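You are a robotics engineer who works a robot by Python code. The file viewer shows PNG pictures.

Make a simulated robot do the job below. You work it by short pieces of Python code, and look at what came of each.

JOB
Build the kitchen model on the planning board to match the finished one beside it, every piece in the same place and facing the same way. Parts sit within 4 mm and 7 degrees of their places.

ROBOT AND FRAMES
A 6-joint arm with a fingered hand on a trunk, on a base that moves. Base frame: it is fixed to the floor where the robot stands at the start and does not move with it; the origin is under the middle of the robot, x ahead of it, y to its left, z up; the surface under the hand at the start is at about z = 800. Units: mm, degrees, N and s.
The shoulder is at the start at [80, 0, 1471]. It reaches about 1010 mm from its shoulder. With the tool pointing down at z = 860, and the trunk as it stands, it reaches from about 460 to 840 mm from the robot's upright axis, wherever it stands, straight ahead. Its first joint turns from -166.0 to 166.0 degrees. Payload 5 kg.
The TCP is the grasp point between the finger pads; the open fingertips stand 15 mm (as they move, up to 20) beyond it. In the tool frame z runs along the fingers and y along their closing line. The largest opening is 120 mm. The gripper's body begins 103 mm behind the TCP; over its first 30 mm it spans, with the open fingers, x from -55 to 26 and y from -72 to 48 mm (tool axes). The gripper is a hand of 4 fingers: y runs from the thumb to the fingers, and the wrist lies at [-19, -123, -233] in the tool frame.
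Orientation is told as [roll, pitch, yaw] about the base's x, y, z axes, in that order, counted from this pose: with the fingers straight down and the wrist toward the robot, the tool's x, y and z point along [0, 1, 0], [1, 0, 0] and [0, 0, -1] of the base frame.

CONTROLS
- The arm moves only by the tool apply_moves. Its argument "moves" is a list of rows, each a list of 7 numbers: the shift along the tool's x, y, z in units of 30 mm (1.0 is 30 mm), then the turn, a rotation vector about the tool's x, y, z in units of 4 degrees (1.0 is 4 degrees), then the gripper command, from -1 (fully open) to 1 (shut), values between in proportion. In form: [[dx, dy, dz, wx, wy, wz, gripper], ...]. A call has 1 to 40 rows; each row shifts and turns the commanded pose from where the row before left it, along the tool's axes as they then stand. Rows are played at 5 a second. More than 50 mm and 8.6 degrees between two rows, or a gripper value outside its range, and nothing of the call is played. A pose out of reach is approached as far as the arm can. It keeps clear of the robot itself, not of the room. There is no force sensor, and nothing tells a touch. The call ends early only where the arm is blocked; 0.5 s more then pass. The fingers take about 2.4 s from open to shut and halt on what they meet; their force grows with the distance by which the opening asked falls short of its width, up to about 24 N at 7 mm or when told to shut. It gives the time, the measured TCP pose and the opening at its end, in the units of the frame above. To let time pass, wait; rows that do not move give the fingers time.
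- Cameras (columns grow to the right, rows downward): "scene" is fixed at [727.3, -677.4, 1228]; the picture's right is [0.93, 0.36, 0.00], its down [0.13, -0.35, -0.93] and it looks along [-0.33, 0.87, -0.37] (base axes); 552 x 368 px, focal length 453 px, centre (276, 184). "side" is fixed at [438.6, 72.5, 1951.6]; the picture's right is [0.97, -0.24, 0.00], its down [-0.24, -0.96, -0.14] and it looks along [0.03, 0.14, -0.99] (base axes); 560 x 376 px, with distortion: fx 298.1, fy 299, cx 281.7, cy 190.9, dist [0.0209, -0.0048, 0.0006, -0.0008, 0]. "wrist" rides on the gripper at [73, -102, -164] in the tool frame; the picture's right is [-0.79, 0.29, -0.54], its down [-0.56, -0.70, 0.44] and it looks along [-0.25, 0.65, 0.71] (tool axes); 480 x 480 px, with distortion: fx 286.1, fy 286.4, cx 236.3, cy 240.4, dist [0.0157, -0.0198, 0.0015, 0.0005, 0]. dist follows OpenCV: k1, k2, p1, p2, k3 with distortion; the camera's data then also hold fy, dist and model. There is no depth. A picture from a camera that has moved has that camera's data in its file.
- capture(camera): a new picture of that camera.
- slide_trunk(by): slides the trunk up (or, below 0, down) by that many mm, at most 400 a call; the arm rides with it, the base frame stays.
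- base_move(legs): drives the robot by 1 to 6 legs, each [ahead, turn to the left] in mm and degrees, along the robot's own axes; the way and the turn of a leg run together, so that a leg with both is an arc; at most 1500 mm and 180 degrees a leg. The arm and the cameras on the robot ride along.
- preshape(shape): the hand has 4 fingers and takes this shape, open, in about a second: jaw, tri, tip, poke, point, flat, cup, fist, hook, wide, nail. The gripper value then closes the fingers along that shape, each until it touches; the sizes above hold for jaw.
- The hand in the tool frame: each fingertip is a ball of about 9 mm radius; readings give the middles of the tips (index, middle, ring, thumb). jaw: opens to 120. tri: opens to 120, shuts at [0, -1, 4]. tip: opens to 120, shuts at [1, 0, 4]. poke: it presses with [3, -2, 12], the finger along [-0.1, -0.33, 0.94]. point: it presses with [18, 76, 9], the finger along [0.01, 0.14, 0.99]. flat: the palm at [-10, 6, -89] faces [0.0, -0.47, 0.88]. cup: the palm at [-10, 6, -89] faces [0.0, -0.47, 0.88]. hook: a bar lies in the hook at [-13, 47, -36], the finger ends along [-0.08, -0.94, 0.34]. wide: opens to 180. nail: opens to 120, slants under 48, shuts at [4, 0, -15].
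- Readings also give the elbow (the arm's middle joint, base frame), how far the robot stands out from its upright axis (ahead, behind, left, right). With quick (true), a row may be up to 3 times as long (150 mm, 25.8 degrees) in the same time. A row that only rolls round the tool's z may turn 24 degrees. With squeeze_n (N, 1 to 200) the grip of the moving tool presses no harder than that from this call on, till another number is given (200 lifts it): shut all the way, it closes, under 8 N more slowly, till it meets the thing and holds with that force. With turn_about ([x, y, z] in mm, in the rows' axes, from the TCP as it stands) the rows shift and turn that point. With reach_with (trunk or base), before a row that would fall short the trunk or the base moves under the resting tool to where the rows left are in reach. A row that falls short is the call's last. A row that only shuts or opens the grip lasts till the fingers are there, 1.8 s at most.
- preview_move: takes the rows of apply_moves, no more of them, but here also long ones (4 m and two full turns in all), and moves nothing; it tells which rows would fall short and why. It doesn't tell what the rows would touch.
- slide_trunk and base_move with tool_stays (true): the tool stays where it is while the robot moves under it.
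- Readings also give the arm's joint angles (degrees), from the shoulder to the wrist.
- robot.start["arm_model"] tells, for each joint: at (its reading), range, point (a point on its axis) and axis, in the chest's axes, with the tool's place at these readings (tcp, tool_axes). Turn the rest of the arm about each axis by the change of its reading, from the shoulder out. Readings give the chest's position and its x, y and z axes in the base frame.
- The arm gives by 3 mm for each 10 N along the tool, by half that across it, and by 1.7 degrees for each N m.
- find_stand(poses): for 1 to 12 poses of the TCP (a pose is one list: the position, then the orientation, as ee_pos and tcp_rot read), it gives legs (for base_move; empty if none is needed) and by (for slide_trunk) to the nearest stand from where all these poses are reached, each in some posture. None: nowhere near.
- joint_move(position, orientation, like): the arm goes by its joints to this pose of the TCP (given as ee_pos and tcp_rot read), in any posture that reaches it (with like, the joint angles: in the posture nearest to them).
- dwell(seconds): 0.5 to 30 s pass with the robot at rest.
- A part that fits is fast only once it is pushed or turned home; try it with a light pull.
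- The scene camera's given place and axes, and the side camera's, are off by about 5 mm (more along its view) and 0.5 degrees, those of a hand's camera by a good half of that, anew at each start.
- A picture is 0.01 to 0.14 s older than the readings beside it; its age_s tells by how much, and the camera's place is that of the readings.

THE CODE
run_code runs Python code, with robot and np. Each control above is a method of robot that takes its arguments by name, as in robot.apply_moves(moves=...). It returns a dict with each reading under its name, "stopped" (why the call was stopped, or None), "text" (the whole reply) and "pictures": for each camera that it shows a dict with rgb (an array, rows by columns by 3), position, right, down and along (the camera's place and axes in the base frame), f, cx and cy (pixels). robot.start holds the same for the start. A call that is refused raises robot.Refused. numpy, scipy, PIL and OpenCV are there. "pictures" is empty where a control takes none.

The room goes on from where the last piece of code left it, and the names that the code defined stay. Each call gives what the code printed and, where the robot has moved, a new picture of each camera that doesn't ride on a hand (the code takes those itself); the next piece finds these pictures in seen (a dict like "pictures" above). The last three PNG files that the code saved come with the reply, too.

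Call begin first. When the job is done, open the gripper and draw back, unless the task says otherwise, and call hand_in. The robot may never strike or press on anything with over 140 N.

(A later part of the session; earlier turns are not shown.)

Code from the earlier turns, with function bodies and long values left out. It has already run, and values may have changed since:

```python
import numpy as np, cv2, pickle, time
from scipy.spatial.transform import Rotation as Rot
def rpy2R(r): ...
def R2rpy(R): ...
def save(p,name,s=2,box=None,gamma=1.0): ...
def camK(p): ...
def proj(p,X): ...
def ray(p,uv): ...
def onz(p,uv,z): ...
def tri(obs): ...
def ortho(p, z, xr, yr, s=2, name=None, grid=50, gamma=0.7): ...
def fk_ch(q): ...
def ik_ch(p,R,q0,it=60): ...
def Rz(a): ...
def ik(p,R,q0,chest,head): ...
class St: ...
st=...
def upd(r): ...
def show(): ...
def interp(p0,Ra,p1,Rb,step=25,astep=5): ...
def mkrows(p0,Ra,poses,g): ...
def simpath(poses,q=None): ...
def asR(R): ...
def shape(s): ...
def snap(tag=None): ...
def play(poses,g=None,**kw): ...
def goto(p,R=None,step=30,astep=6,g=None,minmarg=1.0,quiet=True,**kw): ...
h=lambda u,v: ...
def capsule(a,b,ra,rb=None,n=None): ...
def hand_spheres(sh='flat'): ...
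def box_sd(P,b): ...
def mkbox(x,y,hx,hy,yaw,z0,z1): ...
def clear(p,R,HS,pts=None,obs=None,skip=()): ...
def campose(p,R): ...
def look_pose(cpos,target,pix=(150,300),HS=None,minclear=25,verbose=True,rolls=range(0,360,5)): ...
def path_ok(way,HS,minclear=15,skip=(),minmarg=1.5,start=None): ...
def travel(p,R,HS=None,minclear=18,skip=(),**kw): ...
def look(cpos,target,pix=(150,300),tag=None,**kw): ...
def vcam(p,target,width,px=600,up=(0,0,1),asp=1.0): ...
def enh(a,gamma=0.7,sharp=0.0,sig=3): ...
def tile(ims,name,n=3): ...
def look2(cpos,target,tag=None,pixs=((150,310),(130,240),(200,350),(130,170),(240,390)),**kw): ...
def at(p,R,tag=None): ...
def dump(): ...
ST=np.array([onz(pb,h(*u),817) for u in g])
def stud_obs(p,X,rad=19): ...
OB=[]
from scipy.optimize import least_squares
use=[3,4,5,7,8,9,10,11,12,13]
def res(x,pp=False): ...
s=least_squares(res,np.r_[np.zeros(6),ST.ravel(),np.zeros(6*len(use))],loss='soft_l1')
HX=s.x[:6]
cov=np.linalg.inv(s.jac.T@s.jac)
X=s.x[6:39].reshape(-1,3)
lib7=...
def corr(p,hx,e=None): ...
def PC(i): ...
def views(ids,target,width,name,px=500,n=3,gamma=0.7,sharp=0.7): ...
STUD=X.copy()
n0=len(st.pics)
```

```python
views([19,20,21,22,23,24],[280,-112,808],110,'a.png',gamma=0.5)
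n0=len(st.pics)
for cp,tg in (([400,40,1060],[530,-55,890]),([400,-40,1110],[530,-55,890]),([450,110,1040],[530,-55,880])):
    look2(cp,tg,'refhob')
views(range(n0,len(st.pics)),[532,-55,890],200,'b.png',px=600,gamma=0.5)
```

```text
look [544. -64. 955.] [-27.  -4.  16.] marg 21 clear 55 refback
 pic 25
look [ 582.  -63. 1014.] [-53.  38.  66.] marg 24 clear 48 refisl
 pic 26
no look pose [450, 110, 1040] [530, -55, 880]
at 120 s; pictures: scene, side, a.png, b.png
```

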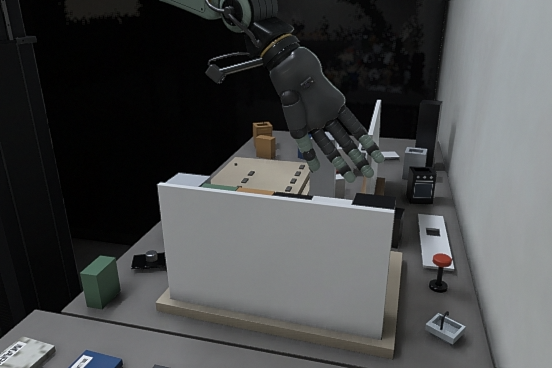

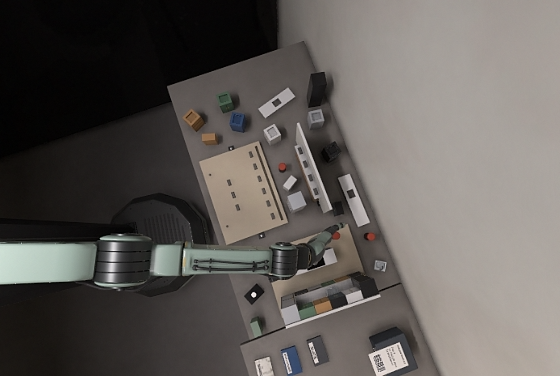

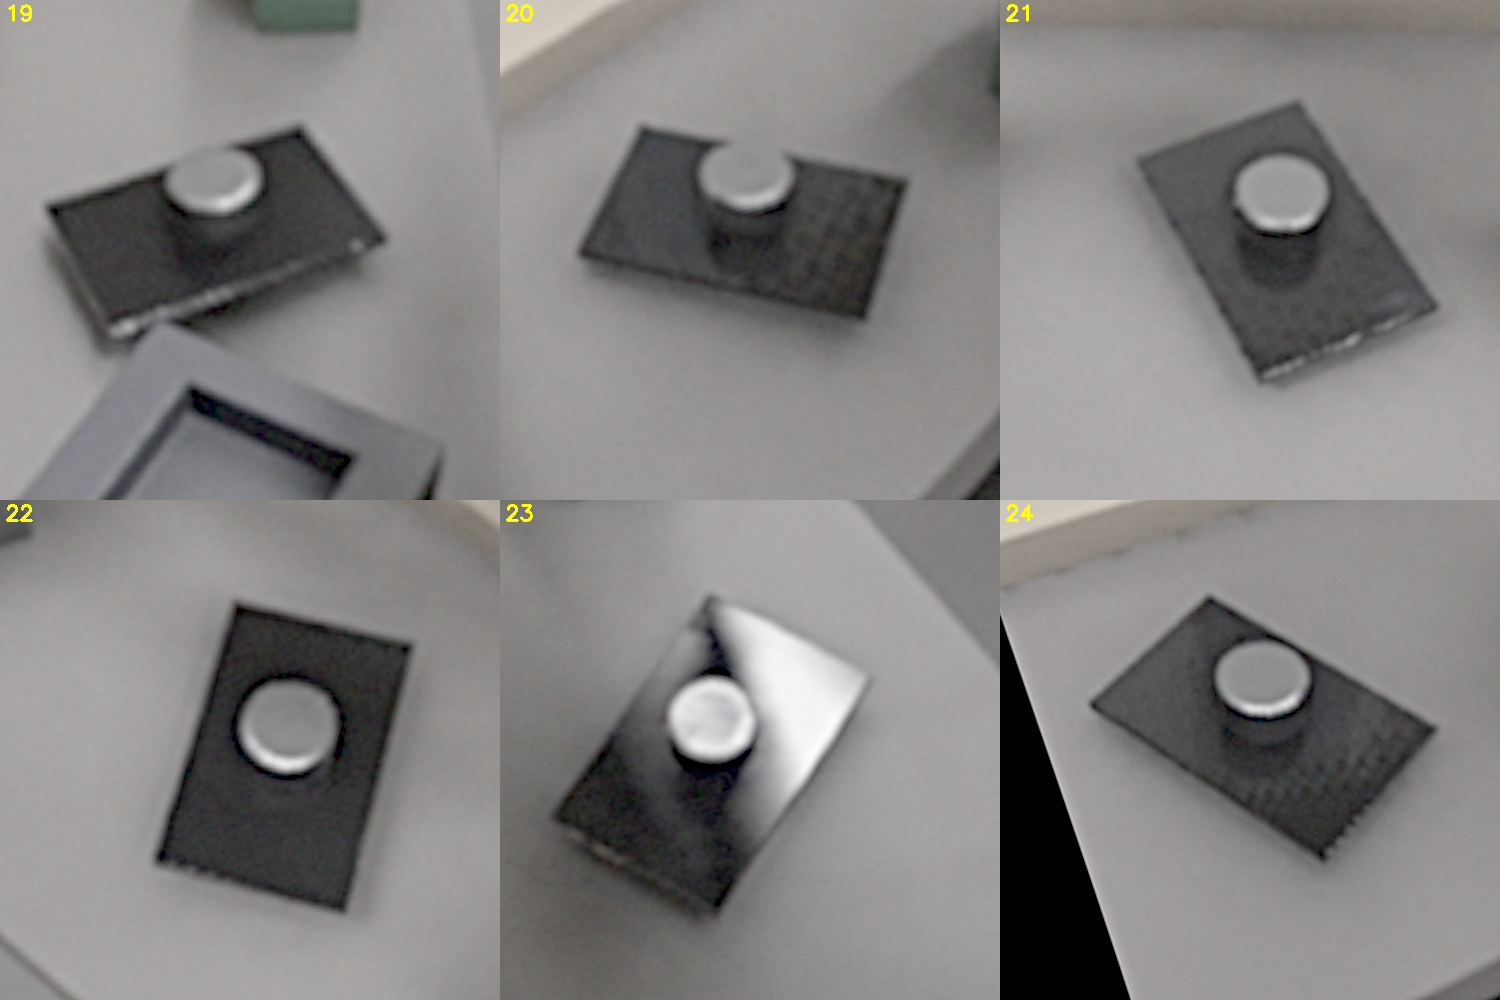

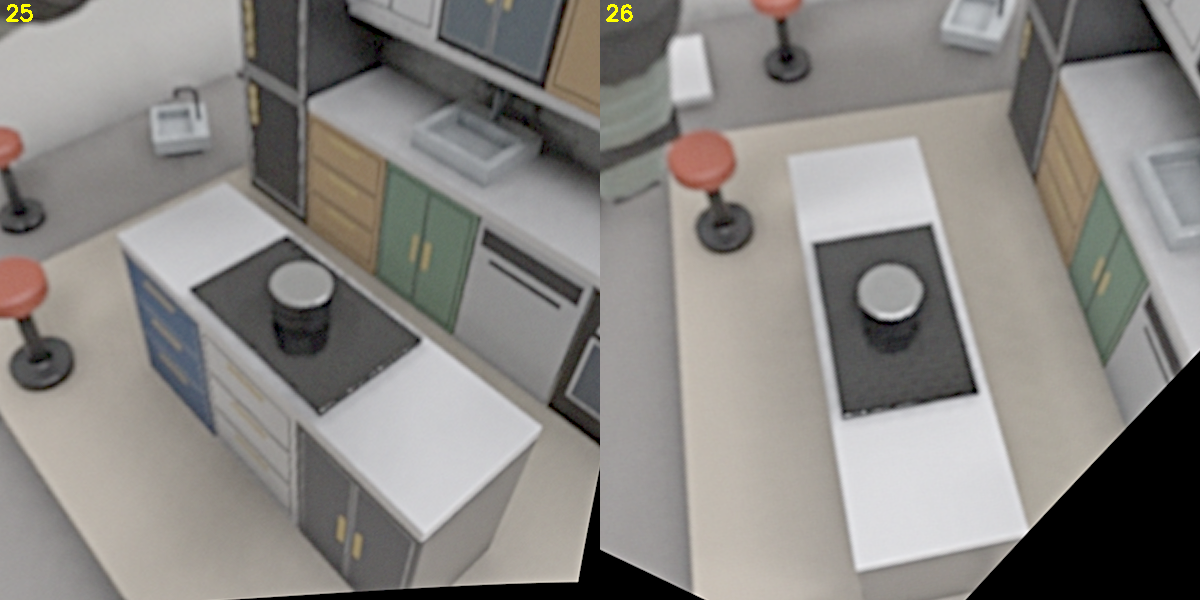

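```python
travel([280,250,1080],[0,0,0])
upd(robot.base_move(legs=[[200,0]])); upd(robot.dwell(seconds=1.5)); show()
n0=len(st.pics)
look2([260,270,1100],[360,270,815],'board')
look2([350,420,1130],[360,270,815],'board')
for cp,tg in (([560,420,1180],[700,380,830]),([620,260,1200],[700,360,830]),([520,640,1100],[650,520,850]),([560,200,1200],[720,120,810]),([600,40,1150],[735,100,810]),([620,10,1130],[760,-90,815])):
    look2(cp,tg,'far')
tile([enh(p['rgb']) for p in st.pics[n0:]],'b.png',4); dump()
```

```text
t 128.0 p [479.3, 250.7, 1080.1] rot [0.0, 0.1, 0.5] gap 0.1 q [-6.5, 4.2, 0.0, 120.1, -3.3, -87.5, 4.6] base [-92.6, 192.2, -0.3] chestz 1556.9
look [379. 261. 931.] [-6.  8. 44.] marg 38 clear 48 panel
 pic 27
look [388. 293. 972.] [-18.  19.  -8.] marg 16 clear 30 panel
 pic 28
look [ 626.  343. 1000.] [ 18.   1. -38.] marg 46 clear 36 room
 pic 29
look [626. 240. 995.] [ 19.  26. -20.] marg 33 clear 28 room
 pic 30
look [597. 510. 959.] [  4. -13. -35.] marg 44 clear 28 panel
 pic 31
look [ 610.  112. 1020.] [ 21.   0. -55.] marg 46 clear 71 panel
 pic 32
look [688.  36. 963.] [ 45.  13. -49.] marg 56 clear 30 room
 pic 33
look [ 649. -139.  990.] [-25.  14. -16.] marg 30 clear 29 room
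 pic 34
at 154 s; pictures: scene, side, b.png
```

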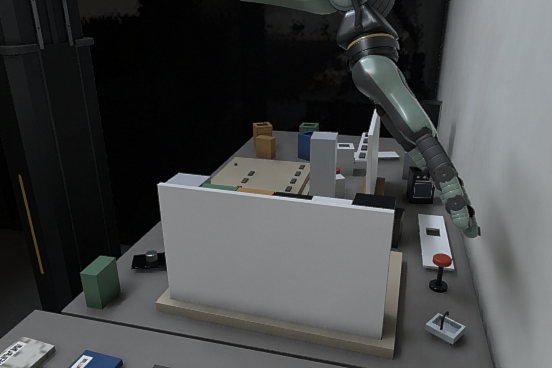

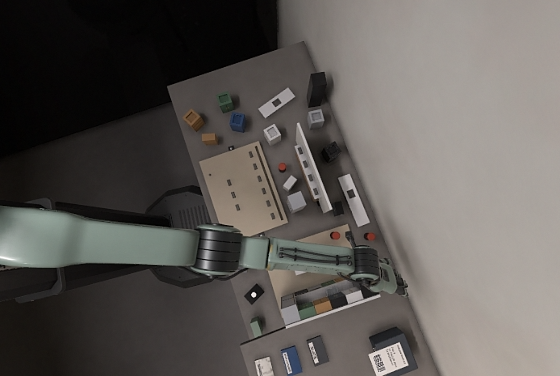

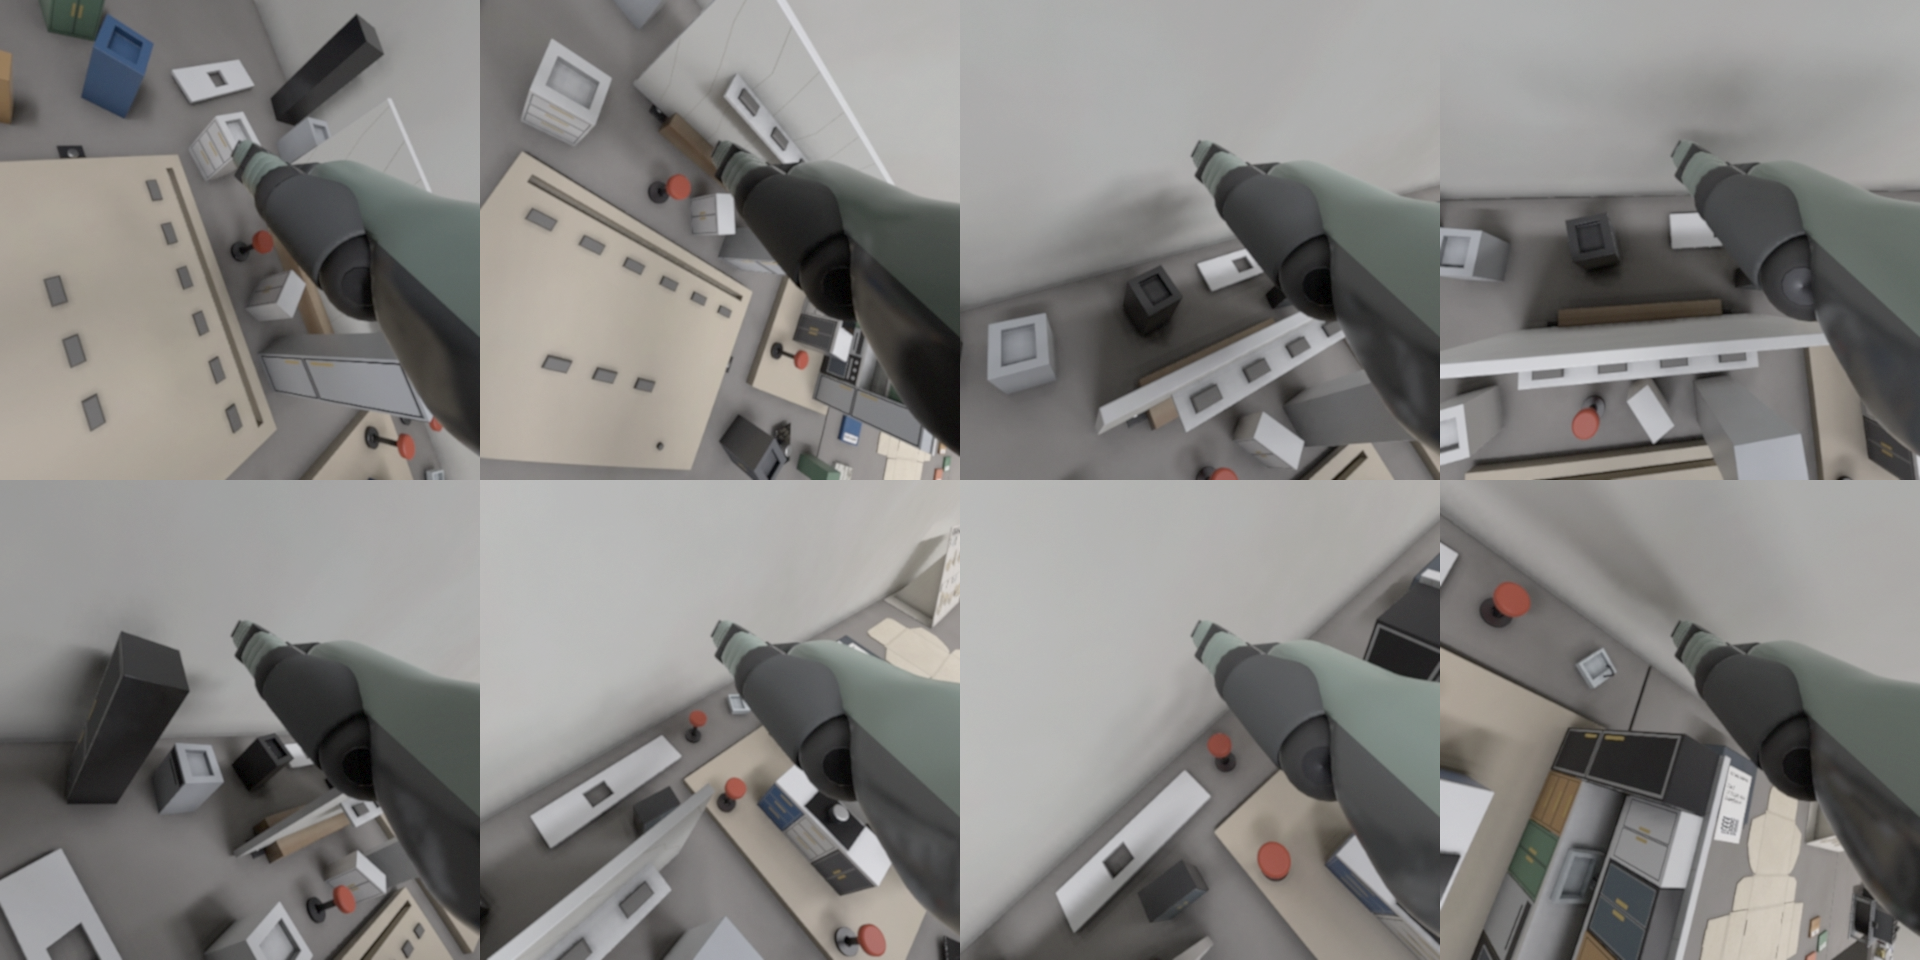

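```python
def stud_off(i,verbose=True):
    q=PC(i); D=[];Xs=[]
    for j,X in enumerate(STUD[:9]):
        o=stud_obs(q,X,19)
        if o is not None and 280<o[1]<470: D.append(onz(q,o[0],X[2])-X); Xs.append(j)
    D=np.array(D)
    if verbose: print(i,Xs,np.round(D[:,:2].mean(0),2),np.round(D[:,:2].std(0),2))
    return D
stud_off(27);stud_off(28)
n0=len(st.pics)
look2([690,60,1080],[760,-120,812],'sink')
look2([600,60,1060],[590,-170,895],'refsink')
look2([650,-60,1150],[760,-120,812],'sink')
travel([450,150,1090],[0,0,0])
views([34]+list(range(n0,len(st.pics))),[760,-120,812],100,'a.png',px=450,n=4)
views([34,25,6]+list(range(n0,len(st.pics))),[560,-175,895],110,'b.png',px=450)
views([10,11,18,29,30,31],[590,330,830],260,'c.png',px=550)
```

```text
27 [0, 1, 2, 3, 4, 5, 6, 7, 8] [-0.51 -1.05] [0.25 0.28]
28 [0, 1, 2, 3, 4, 5, 6, 7, 8] [0.45 0.6 ] [0.07 0.22]
no look pose [690, 60, 1080] [760, -120, 812]
look [ 567. -130.  986.] [-19. -26. -60.] marg 49 clear 36 panel
 pic 35
no look pose [650, -60, 1150] [760, -120, 812]
at 160 s; pictures: scene, side, a.png, b.png, c.png
```

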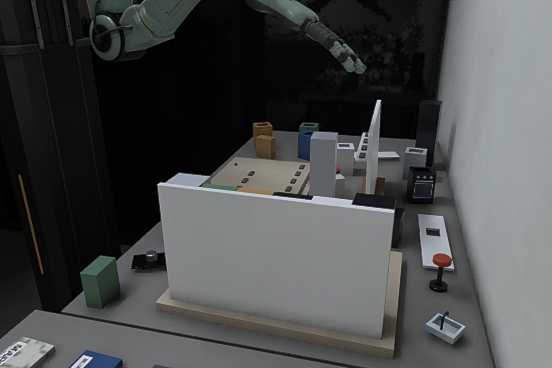

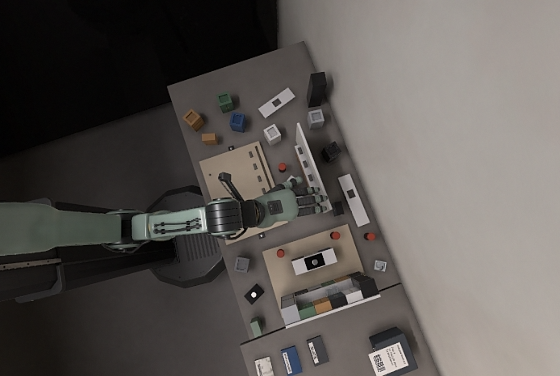

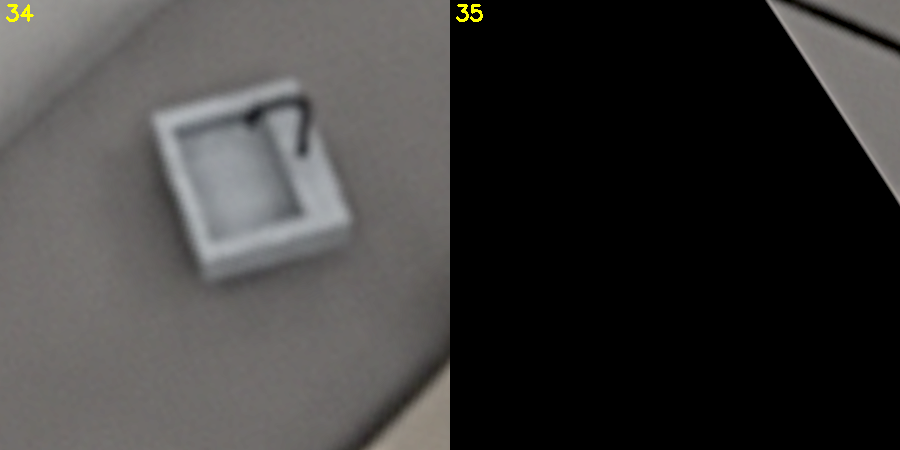

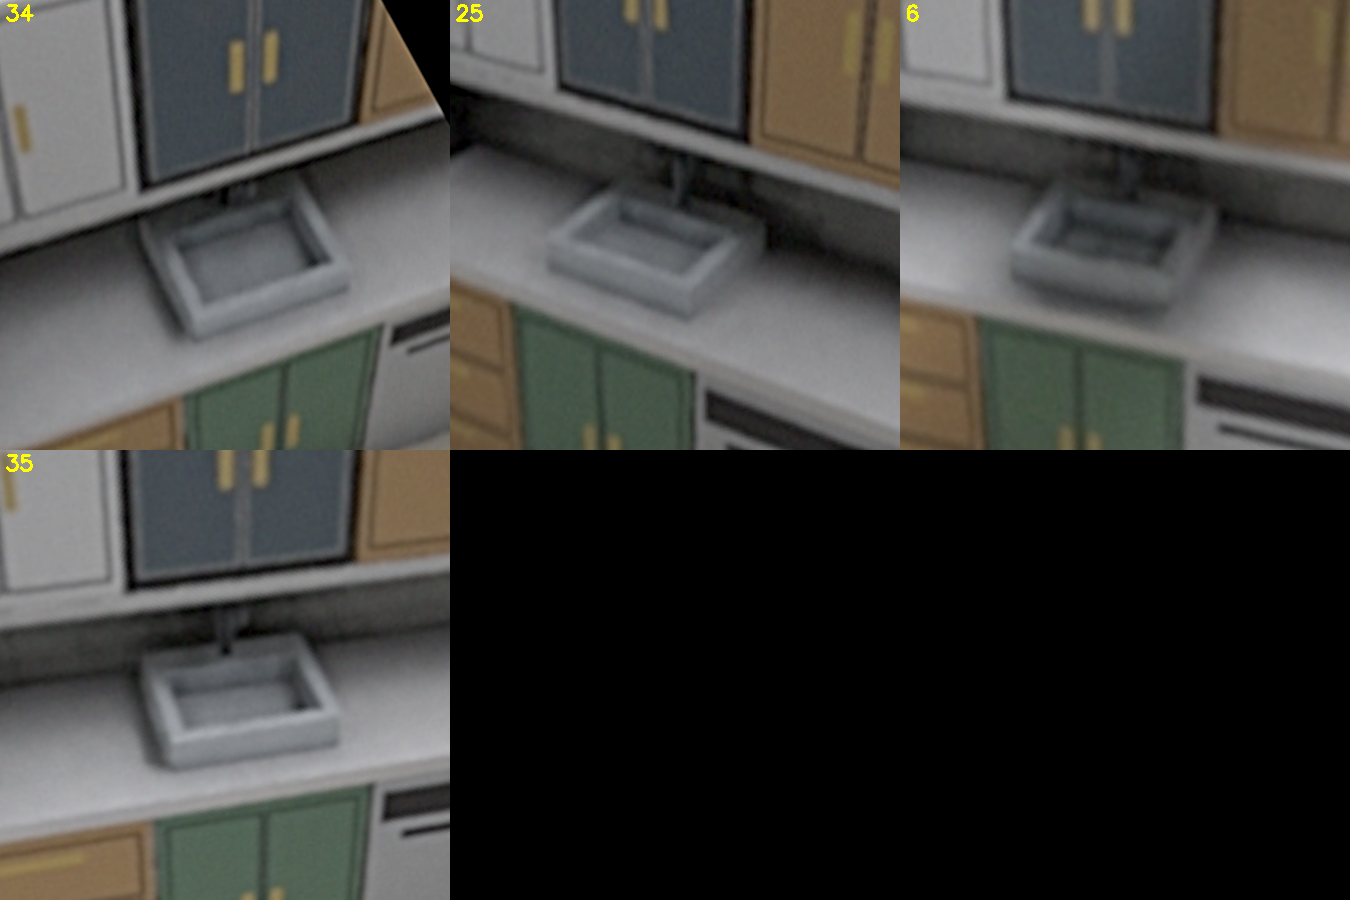

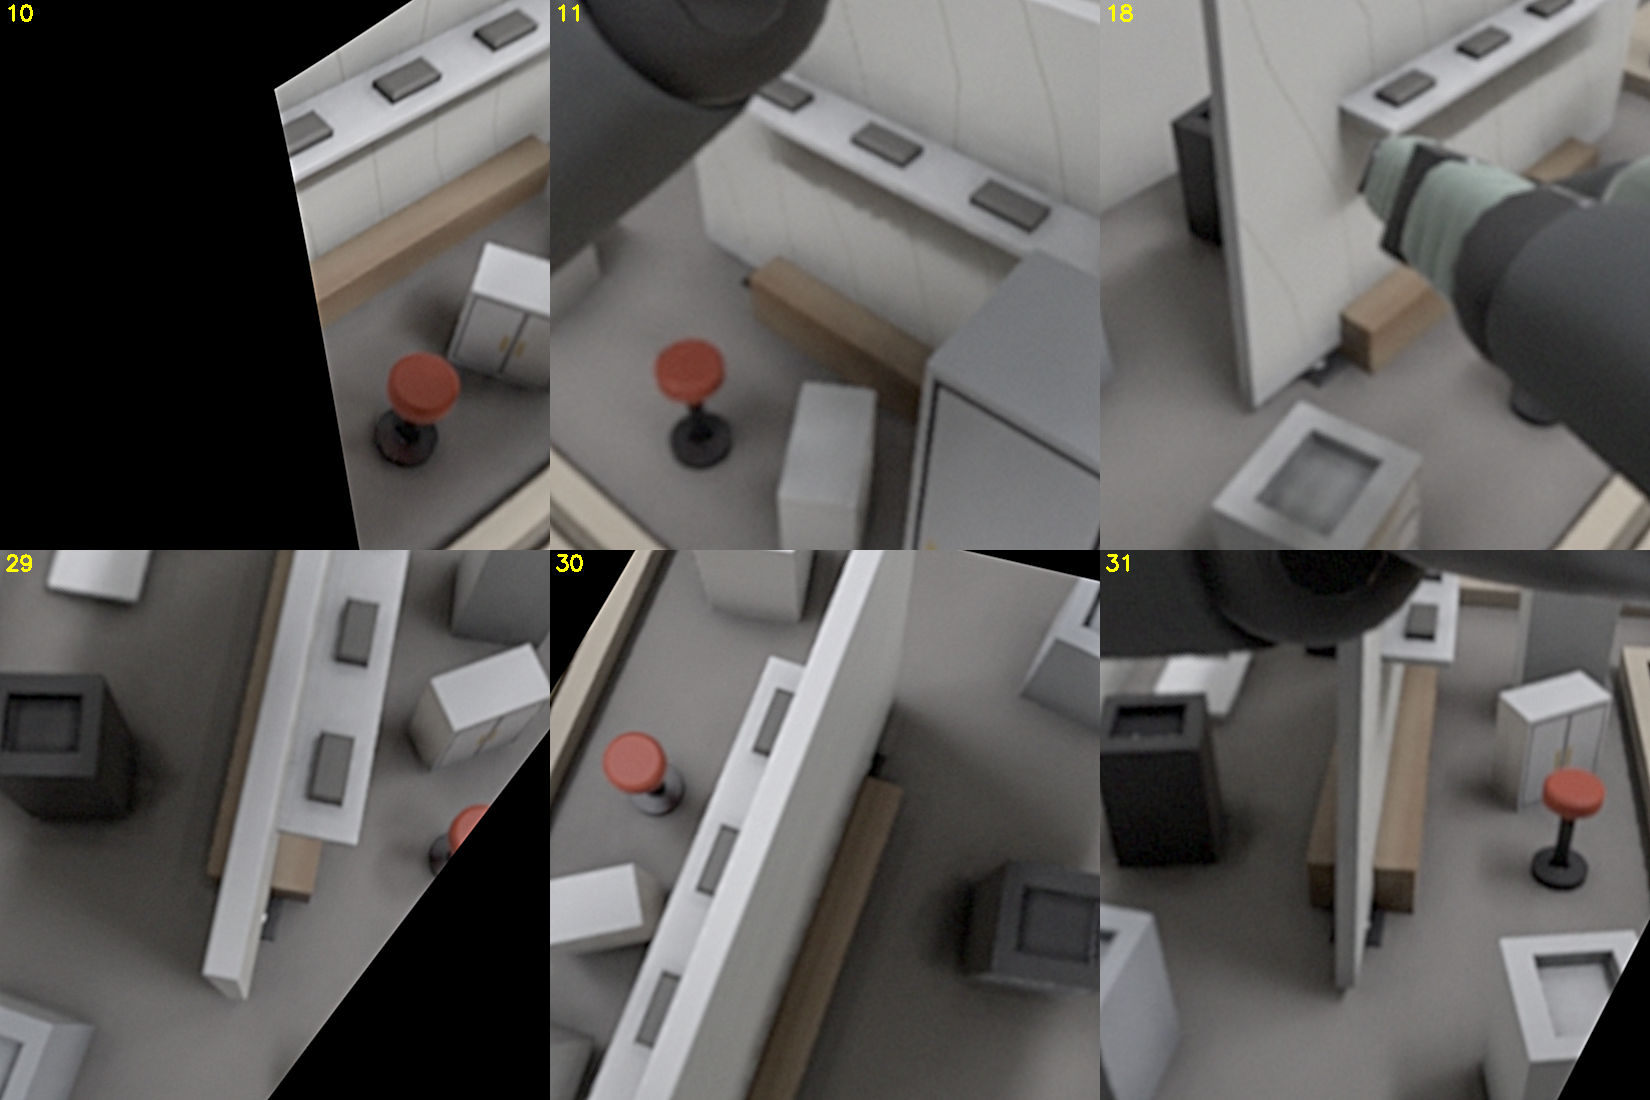

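```python
lib8 = r'''
from scipy.optimize import least_squares
from scipy.ndimage import map_coordinates
HM={}
def _pm(poly,d=9):
    m=np.zeros((480,480),np.uint8); cv2.fillPoly(m,[np.array(poly,np.int32)],1); return cv2.dilate(m,np.ones((d,d),np.uint8))
HM['flat']=_pm([(232,138),(250,138),(290,160),(340,158),(480,200),(480,460),(420,405),(378,340),(372,322),(340,320),(318,295),(315,280),(252,205),(250,185),(232,160)])
def handmask(p):
    if 'mask' in p: return p['mask']
    return HM.get(p.get('shape'),None) if p['rgb'].shape[0]==480 else None
# a box: x,y,yaw (direction the FRONT faces), d (depth), w (width), z0, z1
def boxT(b):
    R=Rz(b['yaw'])
    if 'rx' in b or 'ry' in b: R=R@Rot.from_euler('xy',[b.get('rx',0),b.get('ry',0)],degrees=True).as_matrix()
    return R,np.array([b['x'],b['y'],b['z0']])
def box_edges(b,parts=None):
    R,c=boxT(b); E=[]
    hd,hw,H=b['d']/2,b['w']/2,b['h']
    def add(a,bb,n1,n2,kind): E.append((c+R@np.array(a,float),c+R@np.array(bb,float),R@np.array(n1,float),R@np.array(n2,float),kind))
    for s in(-1,1):
        add([s*hd,-hw,H],[s*hd,hw,H],[s,0,0],[0,0,1],'top'); add([-hd,s*hw,H],[hd,s*hw,H],[0,s,0],[0,0,1],'top')
        add([s*hd,-hw,0],[s*hd,hw,0],[s,0,0],[0,0,-1],'bot'); add([-hd,s*hw,0],[hd,s*hw,0],[0,s,0],[0,0,-1],'bot')
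        for t in(-1,1): add([s*hd,t*hw,0],[s*hd,t*hw,H],[s,0,0],[0,t,0],'vert')
    if 'hd' in b:
        a,w_,ox,oy=b['hd']/2,b['hw']/2,b.get('hx',0),b.get('hy',0)
        for s in(-1,1):
            add([ox+s*a,oy-w_,H],[ox+s*a,oy+w_,H],[0,0,1],[0,0,1],'hole'); add([ox-a,oy+s*w_,H],[ox+a,oy+s*w_,H],[0,0,1],[0,0,1],'hole')
    return E
def occluded(c,P,occ):
    m=np.zeros(len(P),bool)
    for b in occ:
        R,o=boxT(b); o=o+R@np.array([0,0,b['h']/2]); hs=np.array([b['d']/2+1.5,b['w']/2+1.5,b['h']/2+0.5])
        a=(c-o)@R; d=(P-c)@R
        with np.errstate(all='ignore'):
            t1=(-hs-a)/d;t2=(hs-a)/d
        tn=np.minimum(t1,t2).max(1); tf=np.maximum(t1,t2).min(1)
        L=np.linalg.norm(d,axis=1)
        m|=(tn<tf)&(tn<1-4/L)&(tf>0)
    return m
def edge_meas(p,b,rng,occ=(),kinds=('top','vert','bot','hole'),thr=2.0,edgef=None,sp=4.0):
    if 'fl' not in p: p['fl']=cv2.GaussianBlur((p['rgb'].astype(np.float32)/255)**0.8*255,(0,0),0.6)
    F=p['fl']; c=p['position']; M=handmask(p); out=[]; Hh,Ww=F.shape[:2]
    for k,(A,B,n1,n2,kind) in enumerate((edgef or box_edges)(b)):
        if kind not in kinds: continue
        v=c-(A+B)/2; v/=np.linalg.norm(v); d1,d2=n1@v,n2@v
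        if max(d1,d2)<0.08: continue
        L=np.linalg.norm(B-A); n=max(2,int(L/sp)); m=min(0.2,3/L); t=np.linspace(m,1-m,n)
        P=A+(B-A)*t[:,None]; uv=proj(p,P); uv2=proj(p,P+(B-A)/L); T=uv2-uv; Ln=np.linalg.norm(T,axis=1)
        if Ln.mean()*L<5: continue
        T/=Ln[:,None]+1e-9; N=np.c_[-T[:,1],T[:,0]]
        ok=(uv[:,0]>rng+2)&(uv[:,0]<Ww-rng-3)&(uv[:,1]>rng+2)&(uv[:,1]<Hh-rng-3)
        if not ok.any(): continue
        if M is not None: ok&=M[np.clip(uv[:,1].astype(int),0,479),np.clip(uv[:,0].astype(int),0,479)]==0
        if len(occ): ok&=~occluded(c,P,occ)
        s=np.arange(-rng-1,rng+1.01,0.25)
        for i in np.where(ok)[0]:
            G=uv[i]+s[None,:,None]*N[i]+np.array([-1.5,0,1.5])[:,None,None]*T[i]
            pr=cv2.remap(F,G[...,0].astype(np.float32),G[...,1].astype(np.float32),cv2.INTER_CUBIC).mean(0)
            g=np.linalg.norm(pr[4:]-pr[:-4],axis=1)/1.732; ss=s[2:-2]
            loc=np.where((g[1:-1]>=g[:-2])&(g[1:-1]>g[2:])&(g[1:-1]>thr))[0]+1
            if not len(loc): continue
            j=loc[np.argmax(np.sqrt(g[loc])*np.exp(-0.5*(ss[loc]/(rng*0.7))**2))]
            o=ss[j]+0.125*(g[j-1]-g[j+1])/(g[j-1]-2*g[j]+g[j+1]-1e-9)
            out.append((k,t[i],uv[i]+o*N[i],N[i],min(1,g[j]/8)*(0.5 if kind=='bot' else 1)))
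    return out
def fitbox(b,pics,free=('x','y','yaw'),rngs=(6,4,2.5,1.8),occ=(),kinds=('top','vert','bot','hole'),edgef=None,verbose=True,shift=0.0,sp=4.0):
    b=dict(b); ef=edgef or box_edges
    for rng in rngs:
        Ms=[edge_meas(p,b,rng,occ,kinds,edgef=edgef,sp=sp) for p in pics]
        D=[(p,np.array([m[0] for m in M]),np.array([m[1] for m in M]),np.array([m[2] for m in M]),np.array([m[3] for m in M]),np.array([m[4] for m in M])) for p,M in zip(pics,Ms) if len(M)>3]
        if not D: print('no edges'); return b
        x0=np.array([b[k] for k in free],float); nf=len(free)
        def res(x):
            bb=dict(b); bb.update(zip(free,x[:nf])); E=ef(bb); A=np.array([e[0] for e in E]);B=np.array([e[1] for e in E]); o=[]
            for n,(p,k,t,uv,N,w) in enumerate(D):
                P=A[k]+(B[k]-A[k])*t[:,None]
                if shift: P=P+x[nf+3*n:nf+3*n+3]
                o.append(((proj(p,P)-uv)*N).sum(1)*w)
            return np.r_[np.concatenate(o),(x[:nf]-x0)*0.02]
        if shift:
            def res2(x): return np.r_[res(x),x[nf:].repeat(8)/shift*0.3]
            s=least_squares(res2,np.r_[x0,np.zeros(3*len(D))],loss='soft_l1',f_scale=max(0.3,rng/6))
        else: s=least_squares(res,x0,loss='soft_l1',f_scale=max(0.3,rng/6))
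        b.update(zip(free,[float(v) for v in s.x[:nf]]))
    if verbose: print({k:round(b[k],2) for k in free},'n',sum(len(d[1]) for d in D),'views',len(D),'mad',round(float(np.median(np.abs(s.fun))),2))
    return b
def overlay(bs,pics,name,width=130,px=400,n=4,target=None,edgef=None,gamma=0.6,hidden=False):
    if isinstance(bs,dict): bs=[bs]
    b=bs[0]; tg=np.array([b['x'],b['y'],b['z0']+b['h']/2]) if target is None else target; ims=[]
    for p in pics:
        v=vcam(p,tg,width,px); a=np.ascontiguousarray(enh(v['rgb'],gamma,0.6,px/width*1.5))
        for b in bs:
            for A,B,n1,n2,kind in (edgef or box_edges)(b):
                w=v['position']-(A+B)/2
                if max(n1@w,n2@w)<0 and not hidden: continue
                u=(proj(v,np.array([A,B]))*16).astype(int)
                if np.abs(u).max()<1e5: cv2.line(a,tuple(map(int,u[0])),tuple(map(int,u[1])),(255,0,255),1,cv2.LINE_AA,4)
        cv2.putText(a,str(p.get('id','')),(5,20),0,0.6,(255,255,0),2); ims.append(a)
    if name: tile(ims,name,n)
    return ims
_pc={}
def PC(i):
    if i<0: i+=len(st.pics)
    if i not in _pc: _pc[i]=corr(st.pics[i],HX); _pc[i]['id']=i
    return _pc[i]
def PCS(ids): return [PC(i) for i in ids]
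def seeing(b,ids,occ=(),maxd=480,frac=0.7):
    R,c=boxT(b); o=[]
    P=np.array([c+R@np.array([i*b['d']/2,j*b['w']/2,k*b['h']]) for i in(-1,1) for j in(-1,0,1) for k in (0.5,1)])
    for i in ids:
        p=PC(i); uv=proj(p,P); ok=(uv>4).all(1)&(uv<475).all(1); M=handmask(p)
        if M is not None: ok&=M[np.clip(uv[:,1].astype(int),0,479),np.clip(uv[:,0].astype(int),0,479)]==0
        if len(occ): ok&=~occluded(p['position'],P,occ)
        dd=np.linalg.norm(P.mean(0)-p['position'])
        if ok.mean()>=frac and dd<maxd: o.append((dd,i))
    return [i for _,i in sorted(o)]
def BX(x,y,yaw,d,w,h,z0=800,**k): return dict(x=x,y=y,yaw=yaw,d=d,w=w,h=h,z0=z0,**k)
'''
open('lib8.py','w').write(lib8); exec(lib8)
ortho(PC(3),870,(130,600),(380,720),2.5,'a.png')
ortho(PC(30),870,(450,800),(80,580),2.5,'b.png')
ortho(PC(5),870,(180,400),(-260,100),2.5,'c.png')
```

```text
at 160 s; pictures: a.png, b.png, c.png
```

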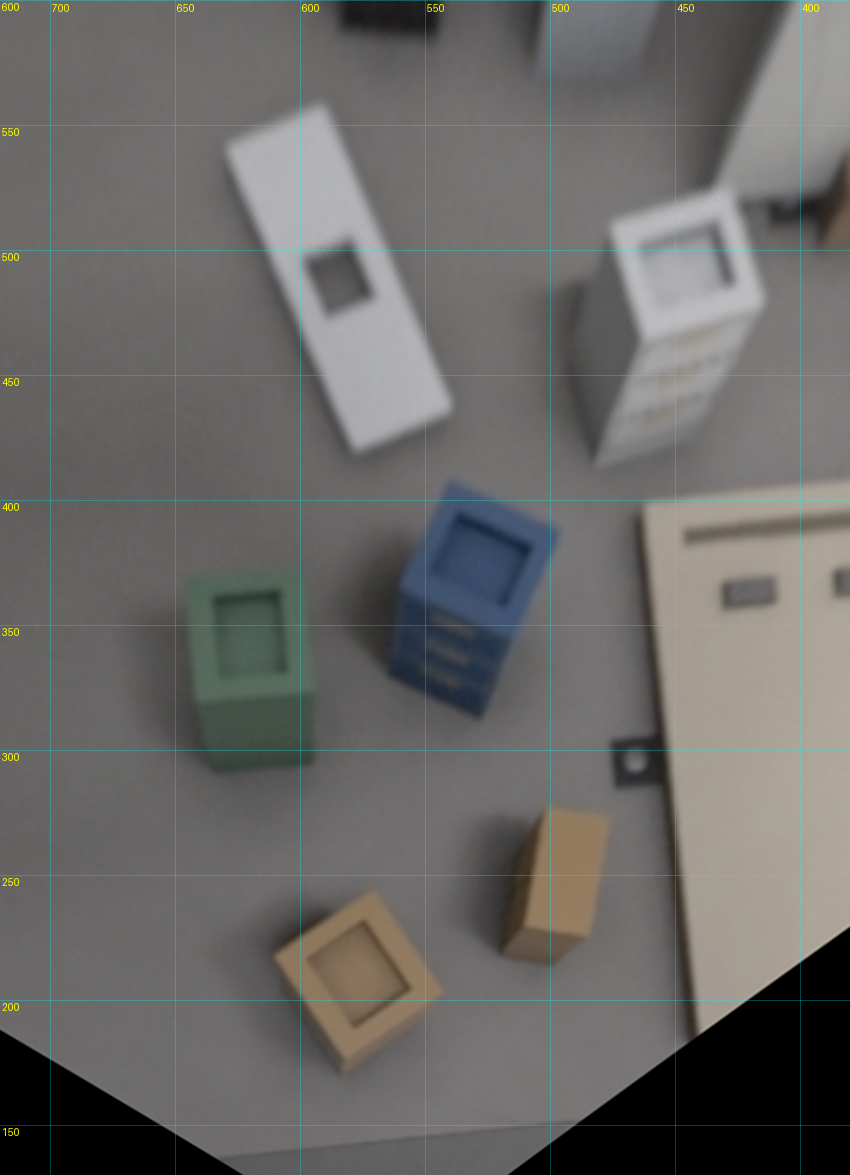

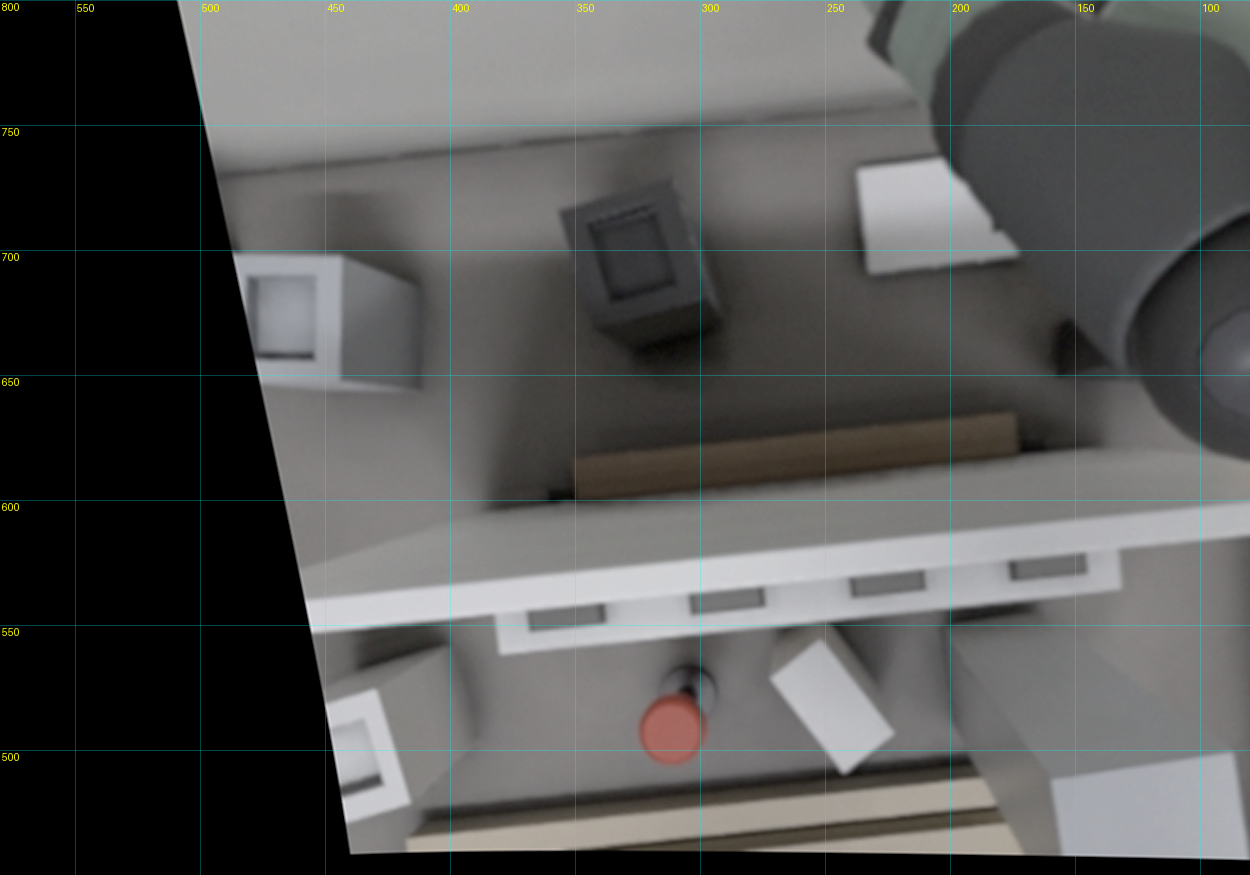

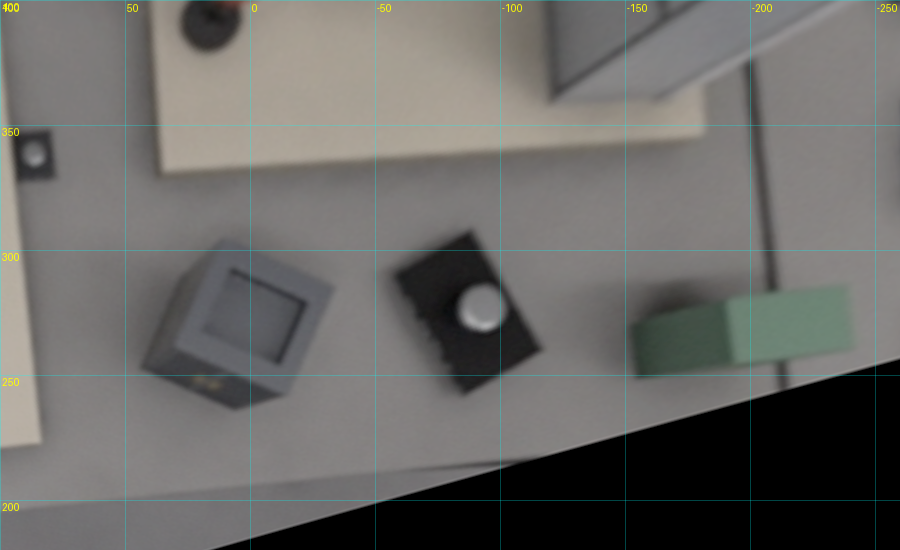

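```python
O={}
for k,(x,y,yw) in dict(orange=(207,577,-53),green=(347,622,-86),blue=(377,528,154),white=(494.5,447,199),dark=(273,-1,156),oven=(698,327,-73),dish=(673,466,90)).items():
    O[k]=BX(x,y,yw,48,50,70,hd=30,hw=34)
O['w_orange']=BX(251,495,80,26,50,58);O['w_green']=BX(271,-221,186,26,50,58);O['w_white']=BX(517,247,127,26,50,58);O['w_dark']=BX(666,110,180,26,50,58)
O['fridge']=BX(512,164,187,48,50,175);O['tallK']=BX(680,558,110,48,50,175)
O['panel']=BX(588,261,186,8,306,205)
O['refback']=BX(535,-185,93,55,310,180,815)
def others(k): return [b for kk,b in O.items() if kk!=k]
IDS=list(range(3,len(st.pics)))
ims=[]
for k in ['orange','green','blue','white','dark','oven','dish']:
    ids=seeing(O[k],IDS,others(k)); print(k,ids)
    O[k]=fitbox(O[k],PCS(ids[:7]),('x','y','yaw'),(6,4),others(k),kinds=('top','vert'))
    O[k]=fitbox(O[k],PCS(ids[:7]),('x','y','yaw','d','w','h','hd','hw','hx','z0') if O[k].update(hx=0) is None else 0,(4,2.5,1.8),others(k),shift=0.5)
    ims+=overlay(O[k],PCS((ids*3)[:3]),None,px=300)
tile(ims,'a.png',6)
```

```text
orange [15, 14, 16, 17, 3, 13]
{'x': 210.76, 'y': 575.65, 'yaw': -55.65} n 495 views 6 mad 0.59
{'x': 210.72, 'y': 575.52, 'yaw': -55.64, 'd': 48.02, 'w': 49.73, 'h': 71.48, 'hd': 28.2, 'hw': 34.15, 'hx': -0.03, 'z0': 798.54} n 727 views 6 mad 0.17
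green [16, 17, 14, 15, 3]
{'x': 346.81, 'y': 618.81, 'yaw': -84.14} n 441 views 5 mad 0.39
{'x': 346.8, 'y': 619.46, 'yaw': -84.88, 'd': 48.02, 'w': 49.82, 'h': 71.41, 'hd': 27.82, 'hw': 33.82, 'hx': -0.09, 'z0': 798.06} n 666 views 5 mad 0.14
blue [18, 14, 15, 16, 27, 7, 13]
{'x': 375.75, 'y': 526.3, 'yaw': 155.04} n 583 views 7 mad 0.44
{'x': 375.84, 'y': 526.23, 'yaw': 155.35, 'd': 47.85, 'w': 49.66, 'h': 70.83, 'hd': 27.86, 'hw': 33.76, 'hx': -0.17, 'z0': 798.9} n 860 views 7 mad 0.15
white [28, 18, 8, 12, 7, 15, 16]
{'x': 493.79, 'y': 445.0, 'yaw': 196.6} n 576 views 7 mad 0.31
{'x': 494.05, 'y': 444.83, 'yaw': 196.63, 'd': 48.53, 'w': 50.32, 'h': 70.76, 'hd': 27.77, 'hw': 34.03, 'hx': 0.06, 'z0': 798.95} n 882 views 7 mad 0.15
dark [19, 20, 21, 22, 5]
{'x': 274.23, 'y': -1.16, 'yaw': 155.26} n 429 views 5 mad 0.76
{'x': 273.52, 'y': -1.03, 'yaw': 155.77, 'd': 47.52, 'w': 49.77, 'h': 70.89, 'hd': 27.72, 'hw': 33.97, 'hx': 0.01, 'z0': 799.66} n 577 views 5 mad 0.16
oven [30, 29, 31]
{'x': 697.88, 'y': 326.29, 'yaw': -74.09} n 256 views 3 mad 0.48
{'x': 697.63, 'y': 326.84, 'yaw': -73.85, 'd': 46.9, 'w': 49.11, 'h': 71.23, 'hd': 27.62, 'hw': 33.56, 'hx': 0.06, 'z0': 800.64} n 383 views 3 mad 0.12
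dish [31, 29, 30, 18]
{'x': 672.43, 'y': 466.33, 'yaw': 88.87} n 335 views 4 mad 0.38
{'x': 672.04, 'y': 466.4, 'yaw': 88.93, 'd': 48.11, 'w': 49.79, 'h': 70.46, 'hd': 27.93, 'hw': 33.77, 'hx': 0.02, 'z0': 800.56} n 510 views 4 mad 0.16
at 160 s; pictures: a.png
```

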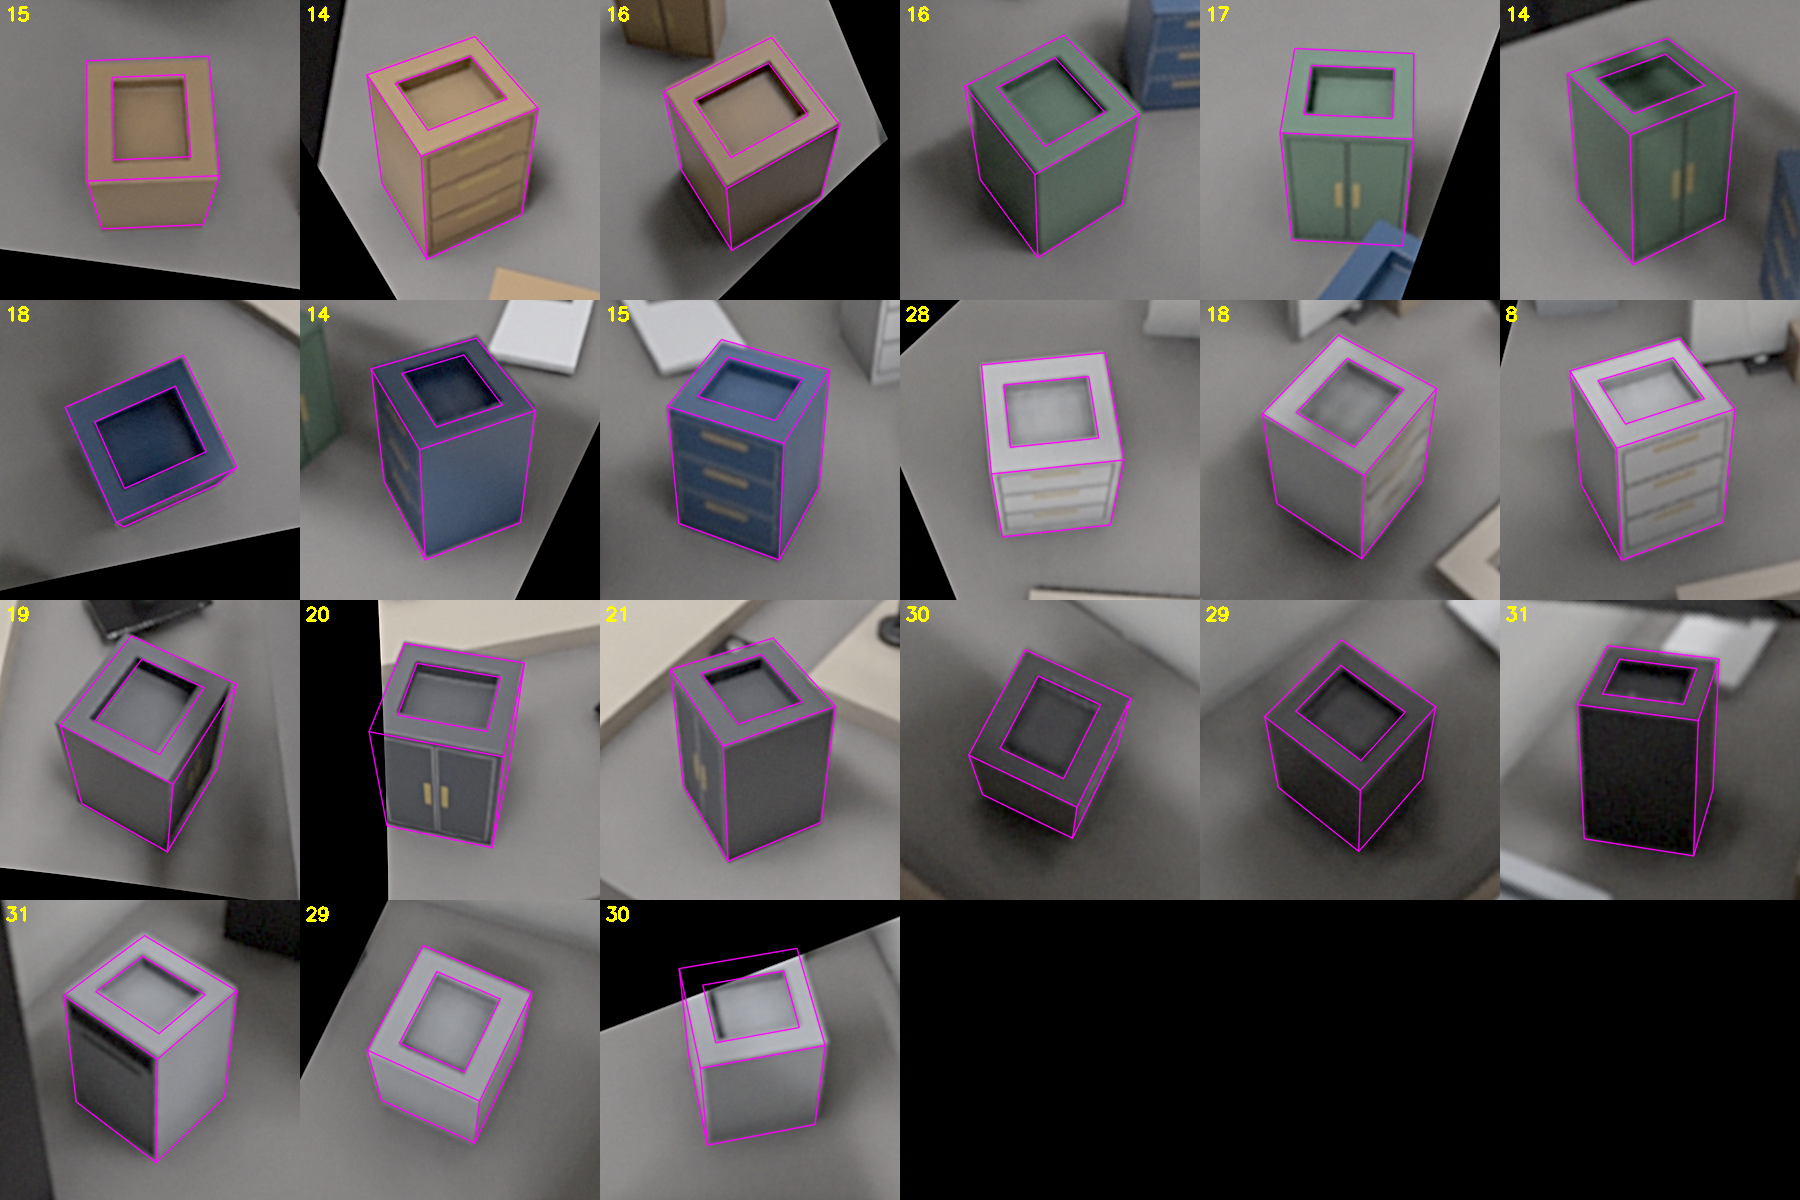

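```python
O['top_isl']=BX(538,589,112,50,152,6,804,hd=24,hw=26)
O['top_long']=BX(735,128,186,50,203,6,804,hd=24,hw=30,hy=-25)
ims=[]
for k in ['w_orange','w_green','w_white','w_dark','fridge','tallK']:
    ids=seeing(O[k],IDS,others(k),maxd=520,frac=0.6); print(k,ids)
    O[k]=fitbox(O[k],PCS(ids[:8]),('x','y','yaw'),(8,6,4),others(k),kinds=('top','vert'))
    O[k]=fitbox(O[k],PCS(ids[:8]),('x','y','yaw','d','w','h'),(6,4,2.5,1.8),others(k),shift=0.5)
    ims+=overlay(O[k],PCS((ids*3)[:3]),None,px=300,width=110 if k[0]=='w' else 220)
for k in ['top_isl','top_long']:
    ids=seeing(O[k],IDS,others(k),maxd=560,frac=0.6); print(k,ids)
    O[k]=fitbox(O[k],PCS(ids[:8]),('x','y','yaw','z0'),(8,6,4),others(k),kinds=('top',))
    O[k].setdefault('hx',0);O[k].setdefault('hy',0)
    O[k]=fitbox(O[k],PCS(ids[:8]),('x','y','yaw','d','w','z0','hd','hw','hx','hy'),(5,4,2.5,1.8),others(k),shift=0.5)
    ims+=overlay(O[k],PCS((ids*3)[:3]),None,px=300,width=220)
tile(ims,'a.png',6)
```

```text
w_orange [14, 15, 17, 16, 13, 3, 9, 11]
{'x': 255.36, 'y': 488.89, 'yaw': 80.04} n 582 views 8 mad 0.55
{'x': 255.04, 'y': 488.74, 'yaw': 80.11, 'd': 26.9, 'w': 49.67, 'h': 58.81} n 696 views 8 mad 0.2
w_green [24, 23, 20, 19, 6]
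{'x': 273.62, 'y': -224.94, 'yaw': 186.45} n 362 views 5 mad 0.42
{'x': 273.41, 'y': -224.04, 'yaw': 186.86, 'd': 26.53, 'w': 49.1, 'h': 59.15} n 433 views 5 mad 0.14
w_white [11, 27, 10, 30, 28, 29, 7, 9, 8, 13, 12, 31]
{'x': 513.13, 'y': 245.4, 'yaw': 127.96} n 529 views 8 mad 0.72
{'x': 513.17, 'y': 245.41, 'yaw': 127.69, 'd': 27.58, 'w': 50.53, 'h': 57.94} n 587 views 8 mad 0.16
w_dark [33, 25, 32, 26]
{'x': 663.88, 'y': 109.34, 'yaw': 175.23} n 246 views 4 mad 0.46
{'x': 664.44, 'y': 109.16, 'yaw': 175.72, 'd': 27.82, 'w': 49.67, 'h': 56.75} n 288 views 4 mad 0.2
fridge [11, 30, 10, 5, 18, 21, 4]
{'x': 512.54, 'y': 164.02, 'yaw': 187.57} n 908 views 7 mad 0.48
{'x': 512.58, 'y': 164.19, 'yaw': 188.13, 'd': 47.81, 'w': 48.63, 'h': 175.87} n 956 views 7 mad 0.23
tallK [31, 16]
{'x': 695.41, 'y': 554.03, 'yaw': 84.45} n 334 views 2 mad 0.28
{'x': 692.89, 'y': 555.17, 'yaw': 84.13, 'd': 46.87, 'w': 49.69, 'h': 176.45} n 360 views 2 mad 0.16
top_isl [18, 14, 16, 15, 27, 7]
{'x': 544.53, 'y': 581.52, 'yaw': 113.07, 'z0': 801.89} n 548 views 6 mad 0.31
{'x': 544.68, 'y': 581.45, 'yaw': 113.09, 'd': 50.03, 'w': 154.21, 'z0': 802.02, 'hd': 25.12, 'hw': 28.35, 'hx': 0.09, 'hy': 0.76} n 919 views 6 mad 0.15
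top_long [33, 32]
{'x': 737.64, 'y': 127.88, 'yaw': 186.82, 'z0': 804.69} n 248 views 2 mad 0.23
{'x': 738.09, 'y': 127.97, 'yaw': 186.87, 'd': 50.0, 'w': 203.13, 'z0': 804.14, 'hd': 24.43, 'hw': 30.73, 'hx': 0.27, 'hy': -25.65} n 400 views 2 mad 0.18
at 160 s; pictures: a.png
```

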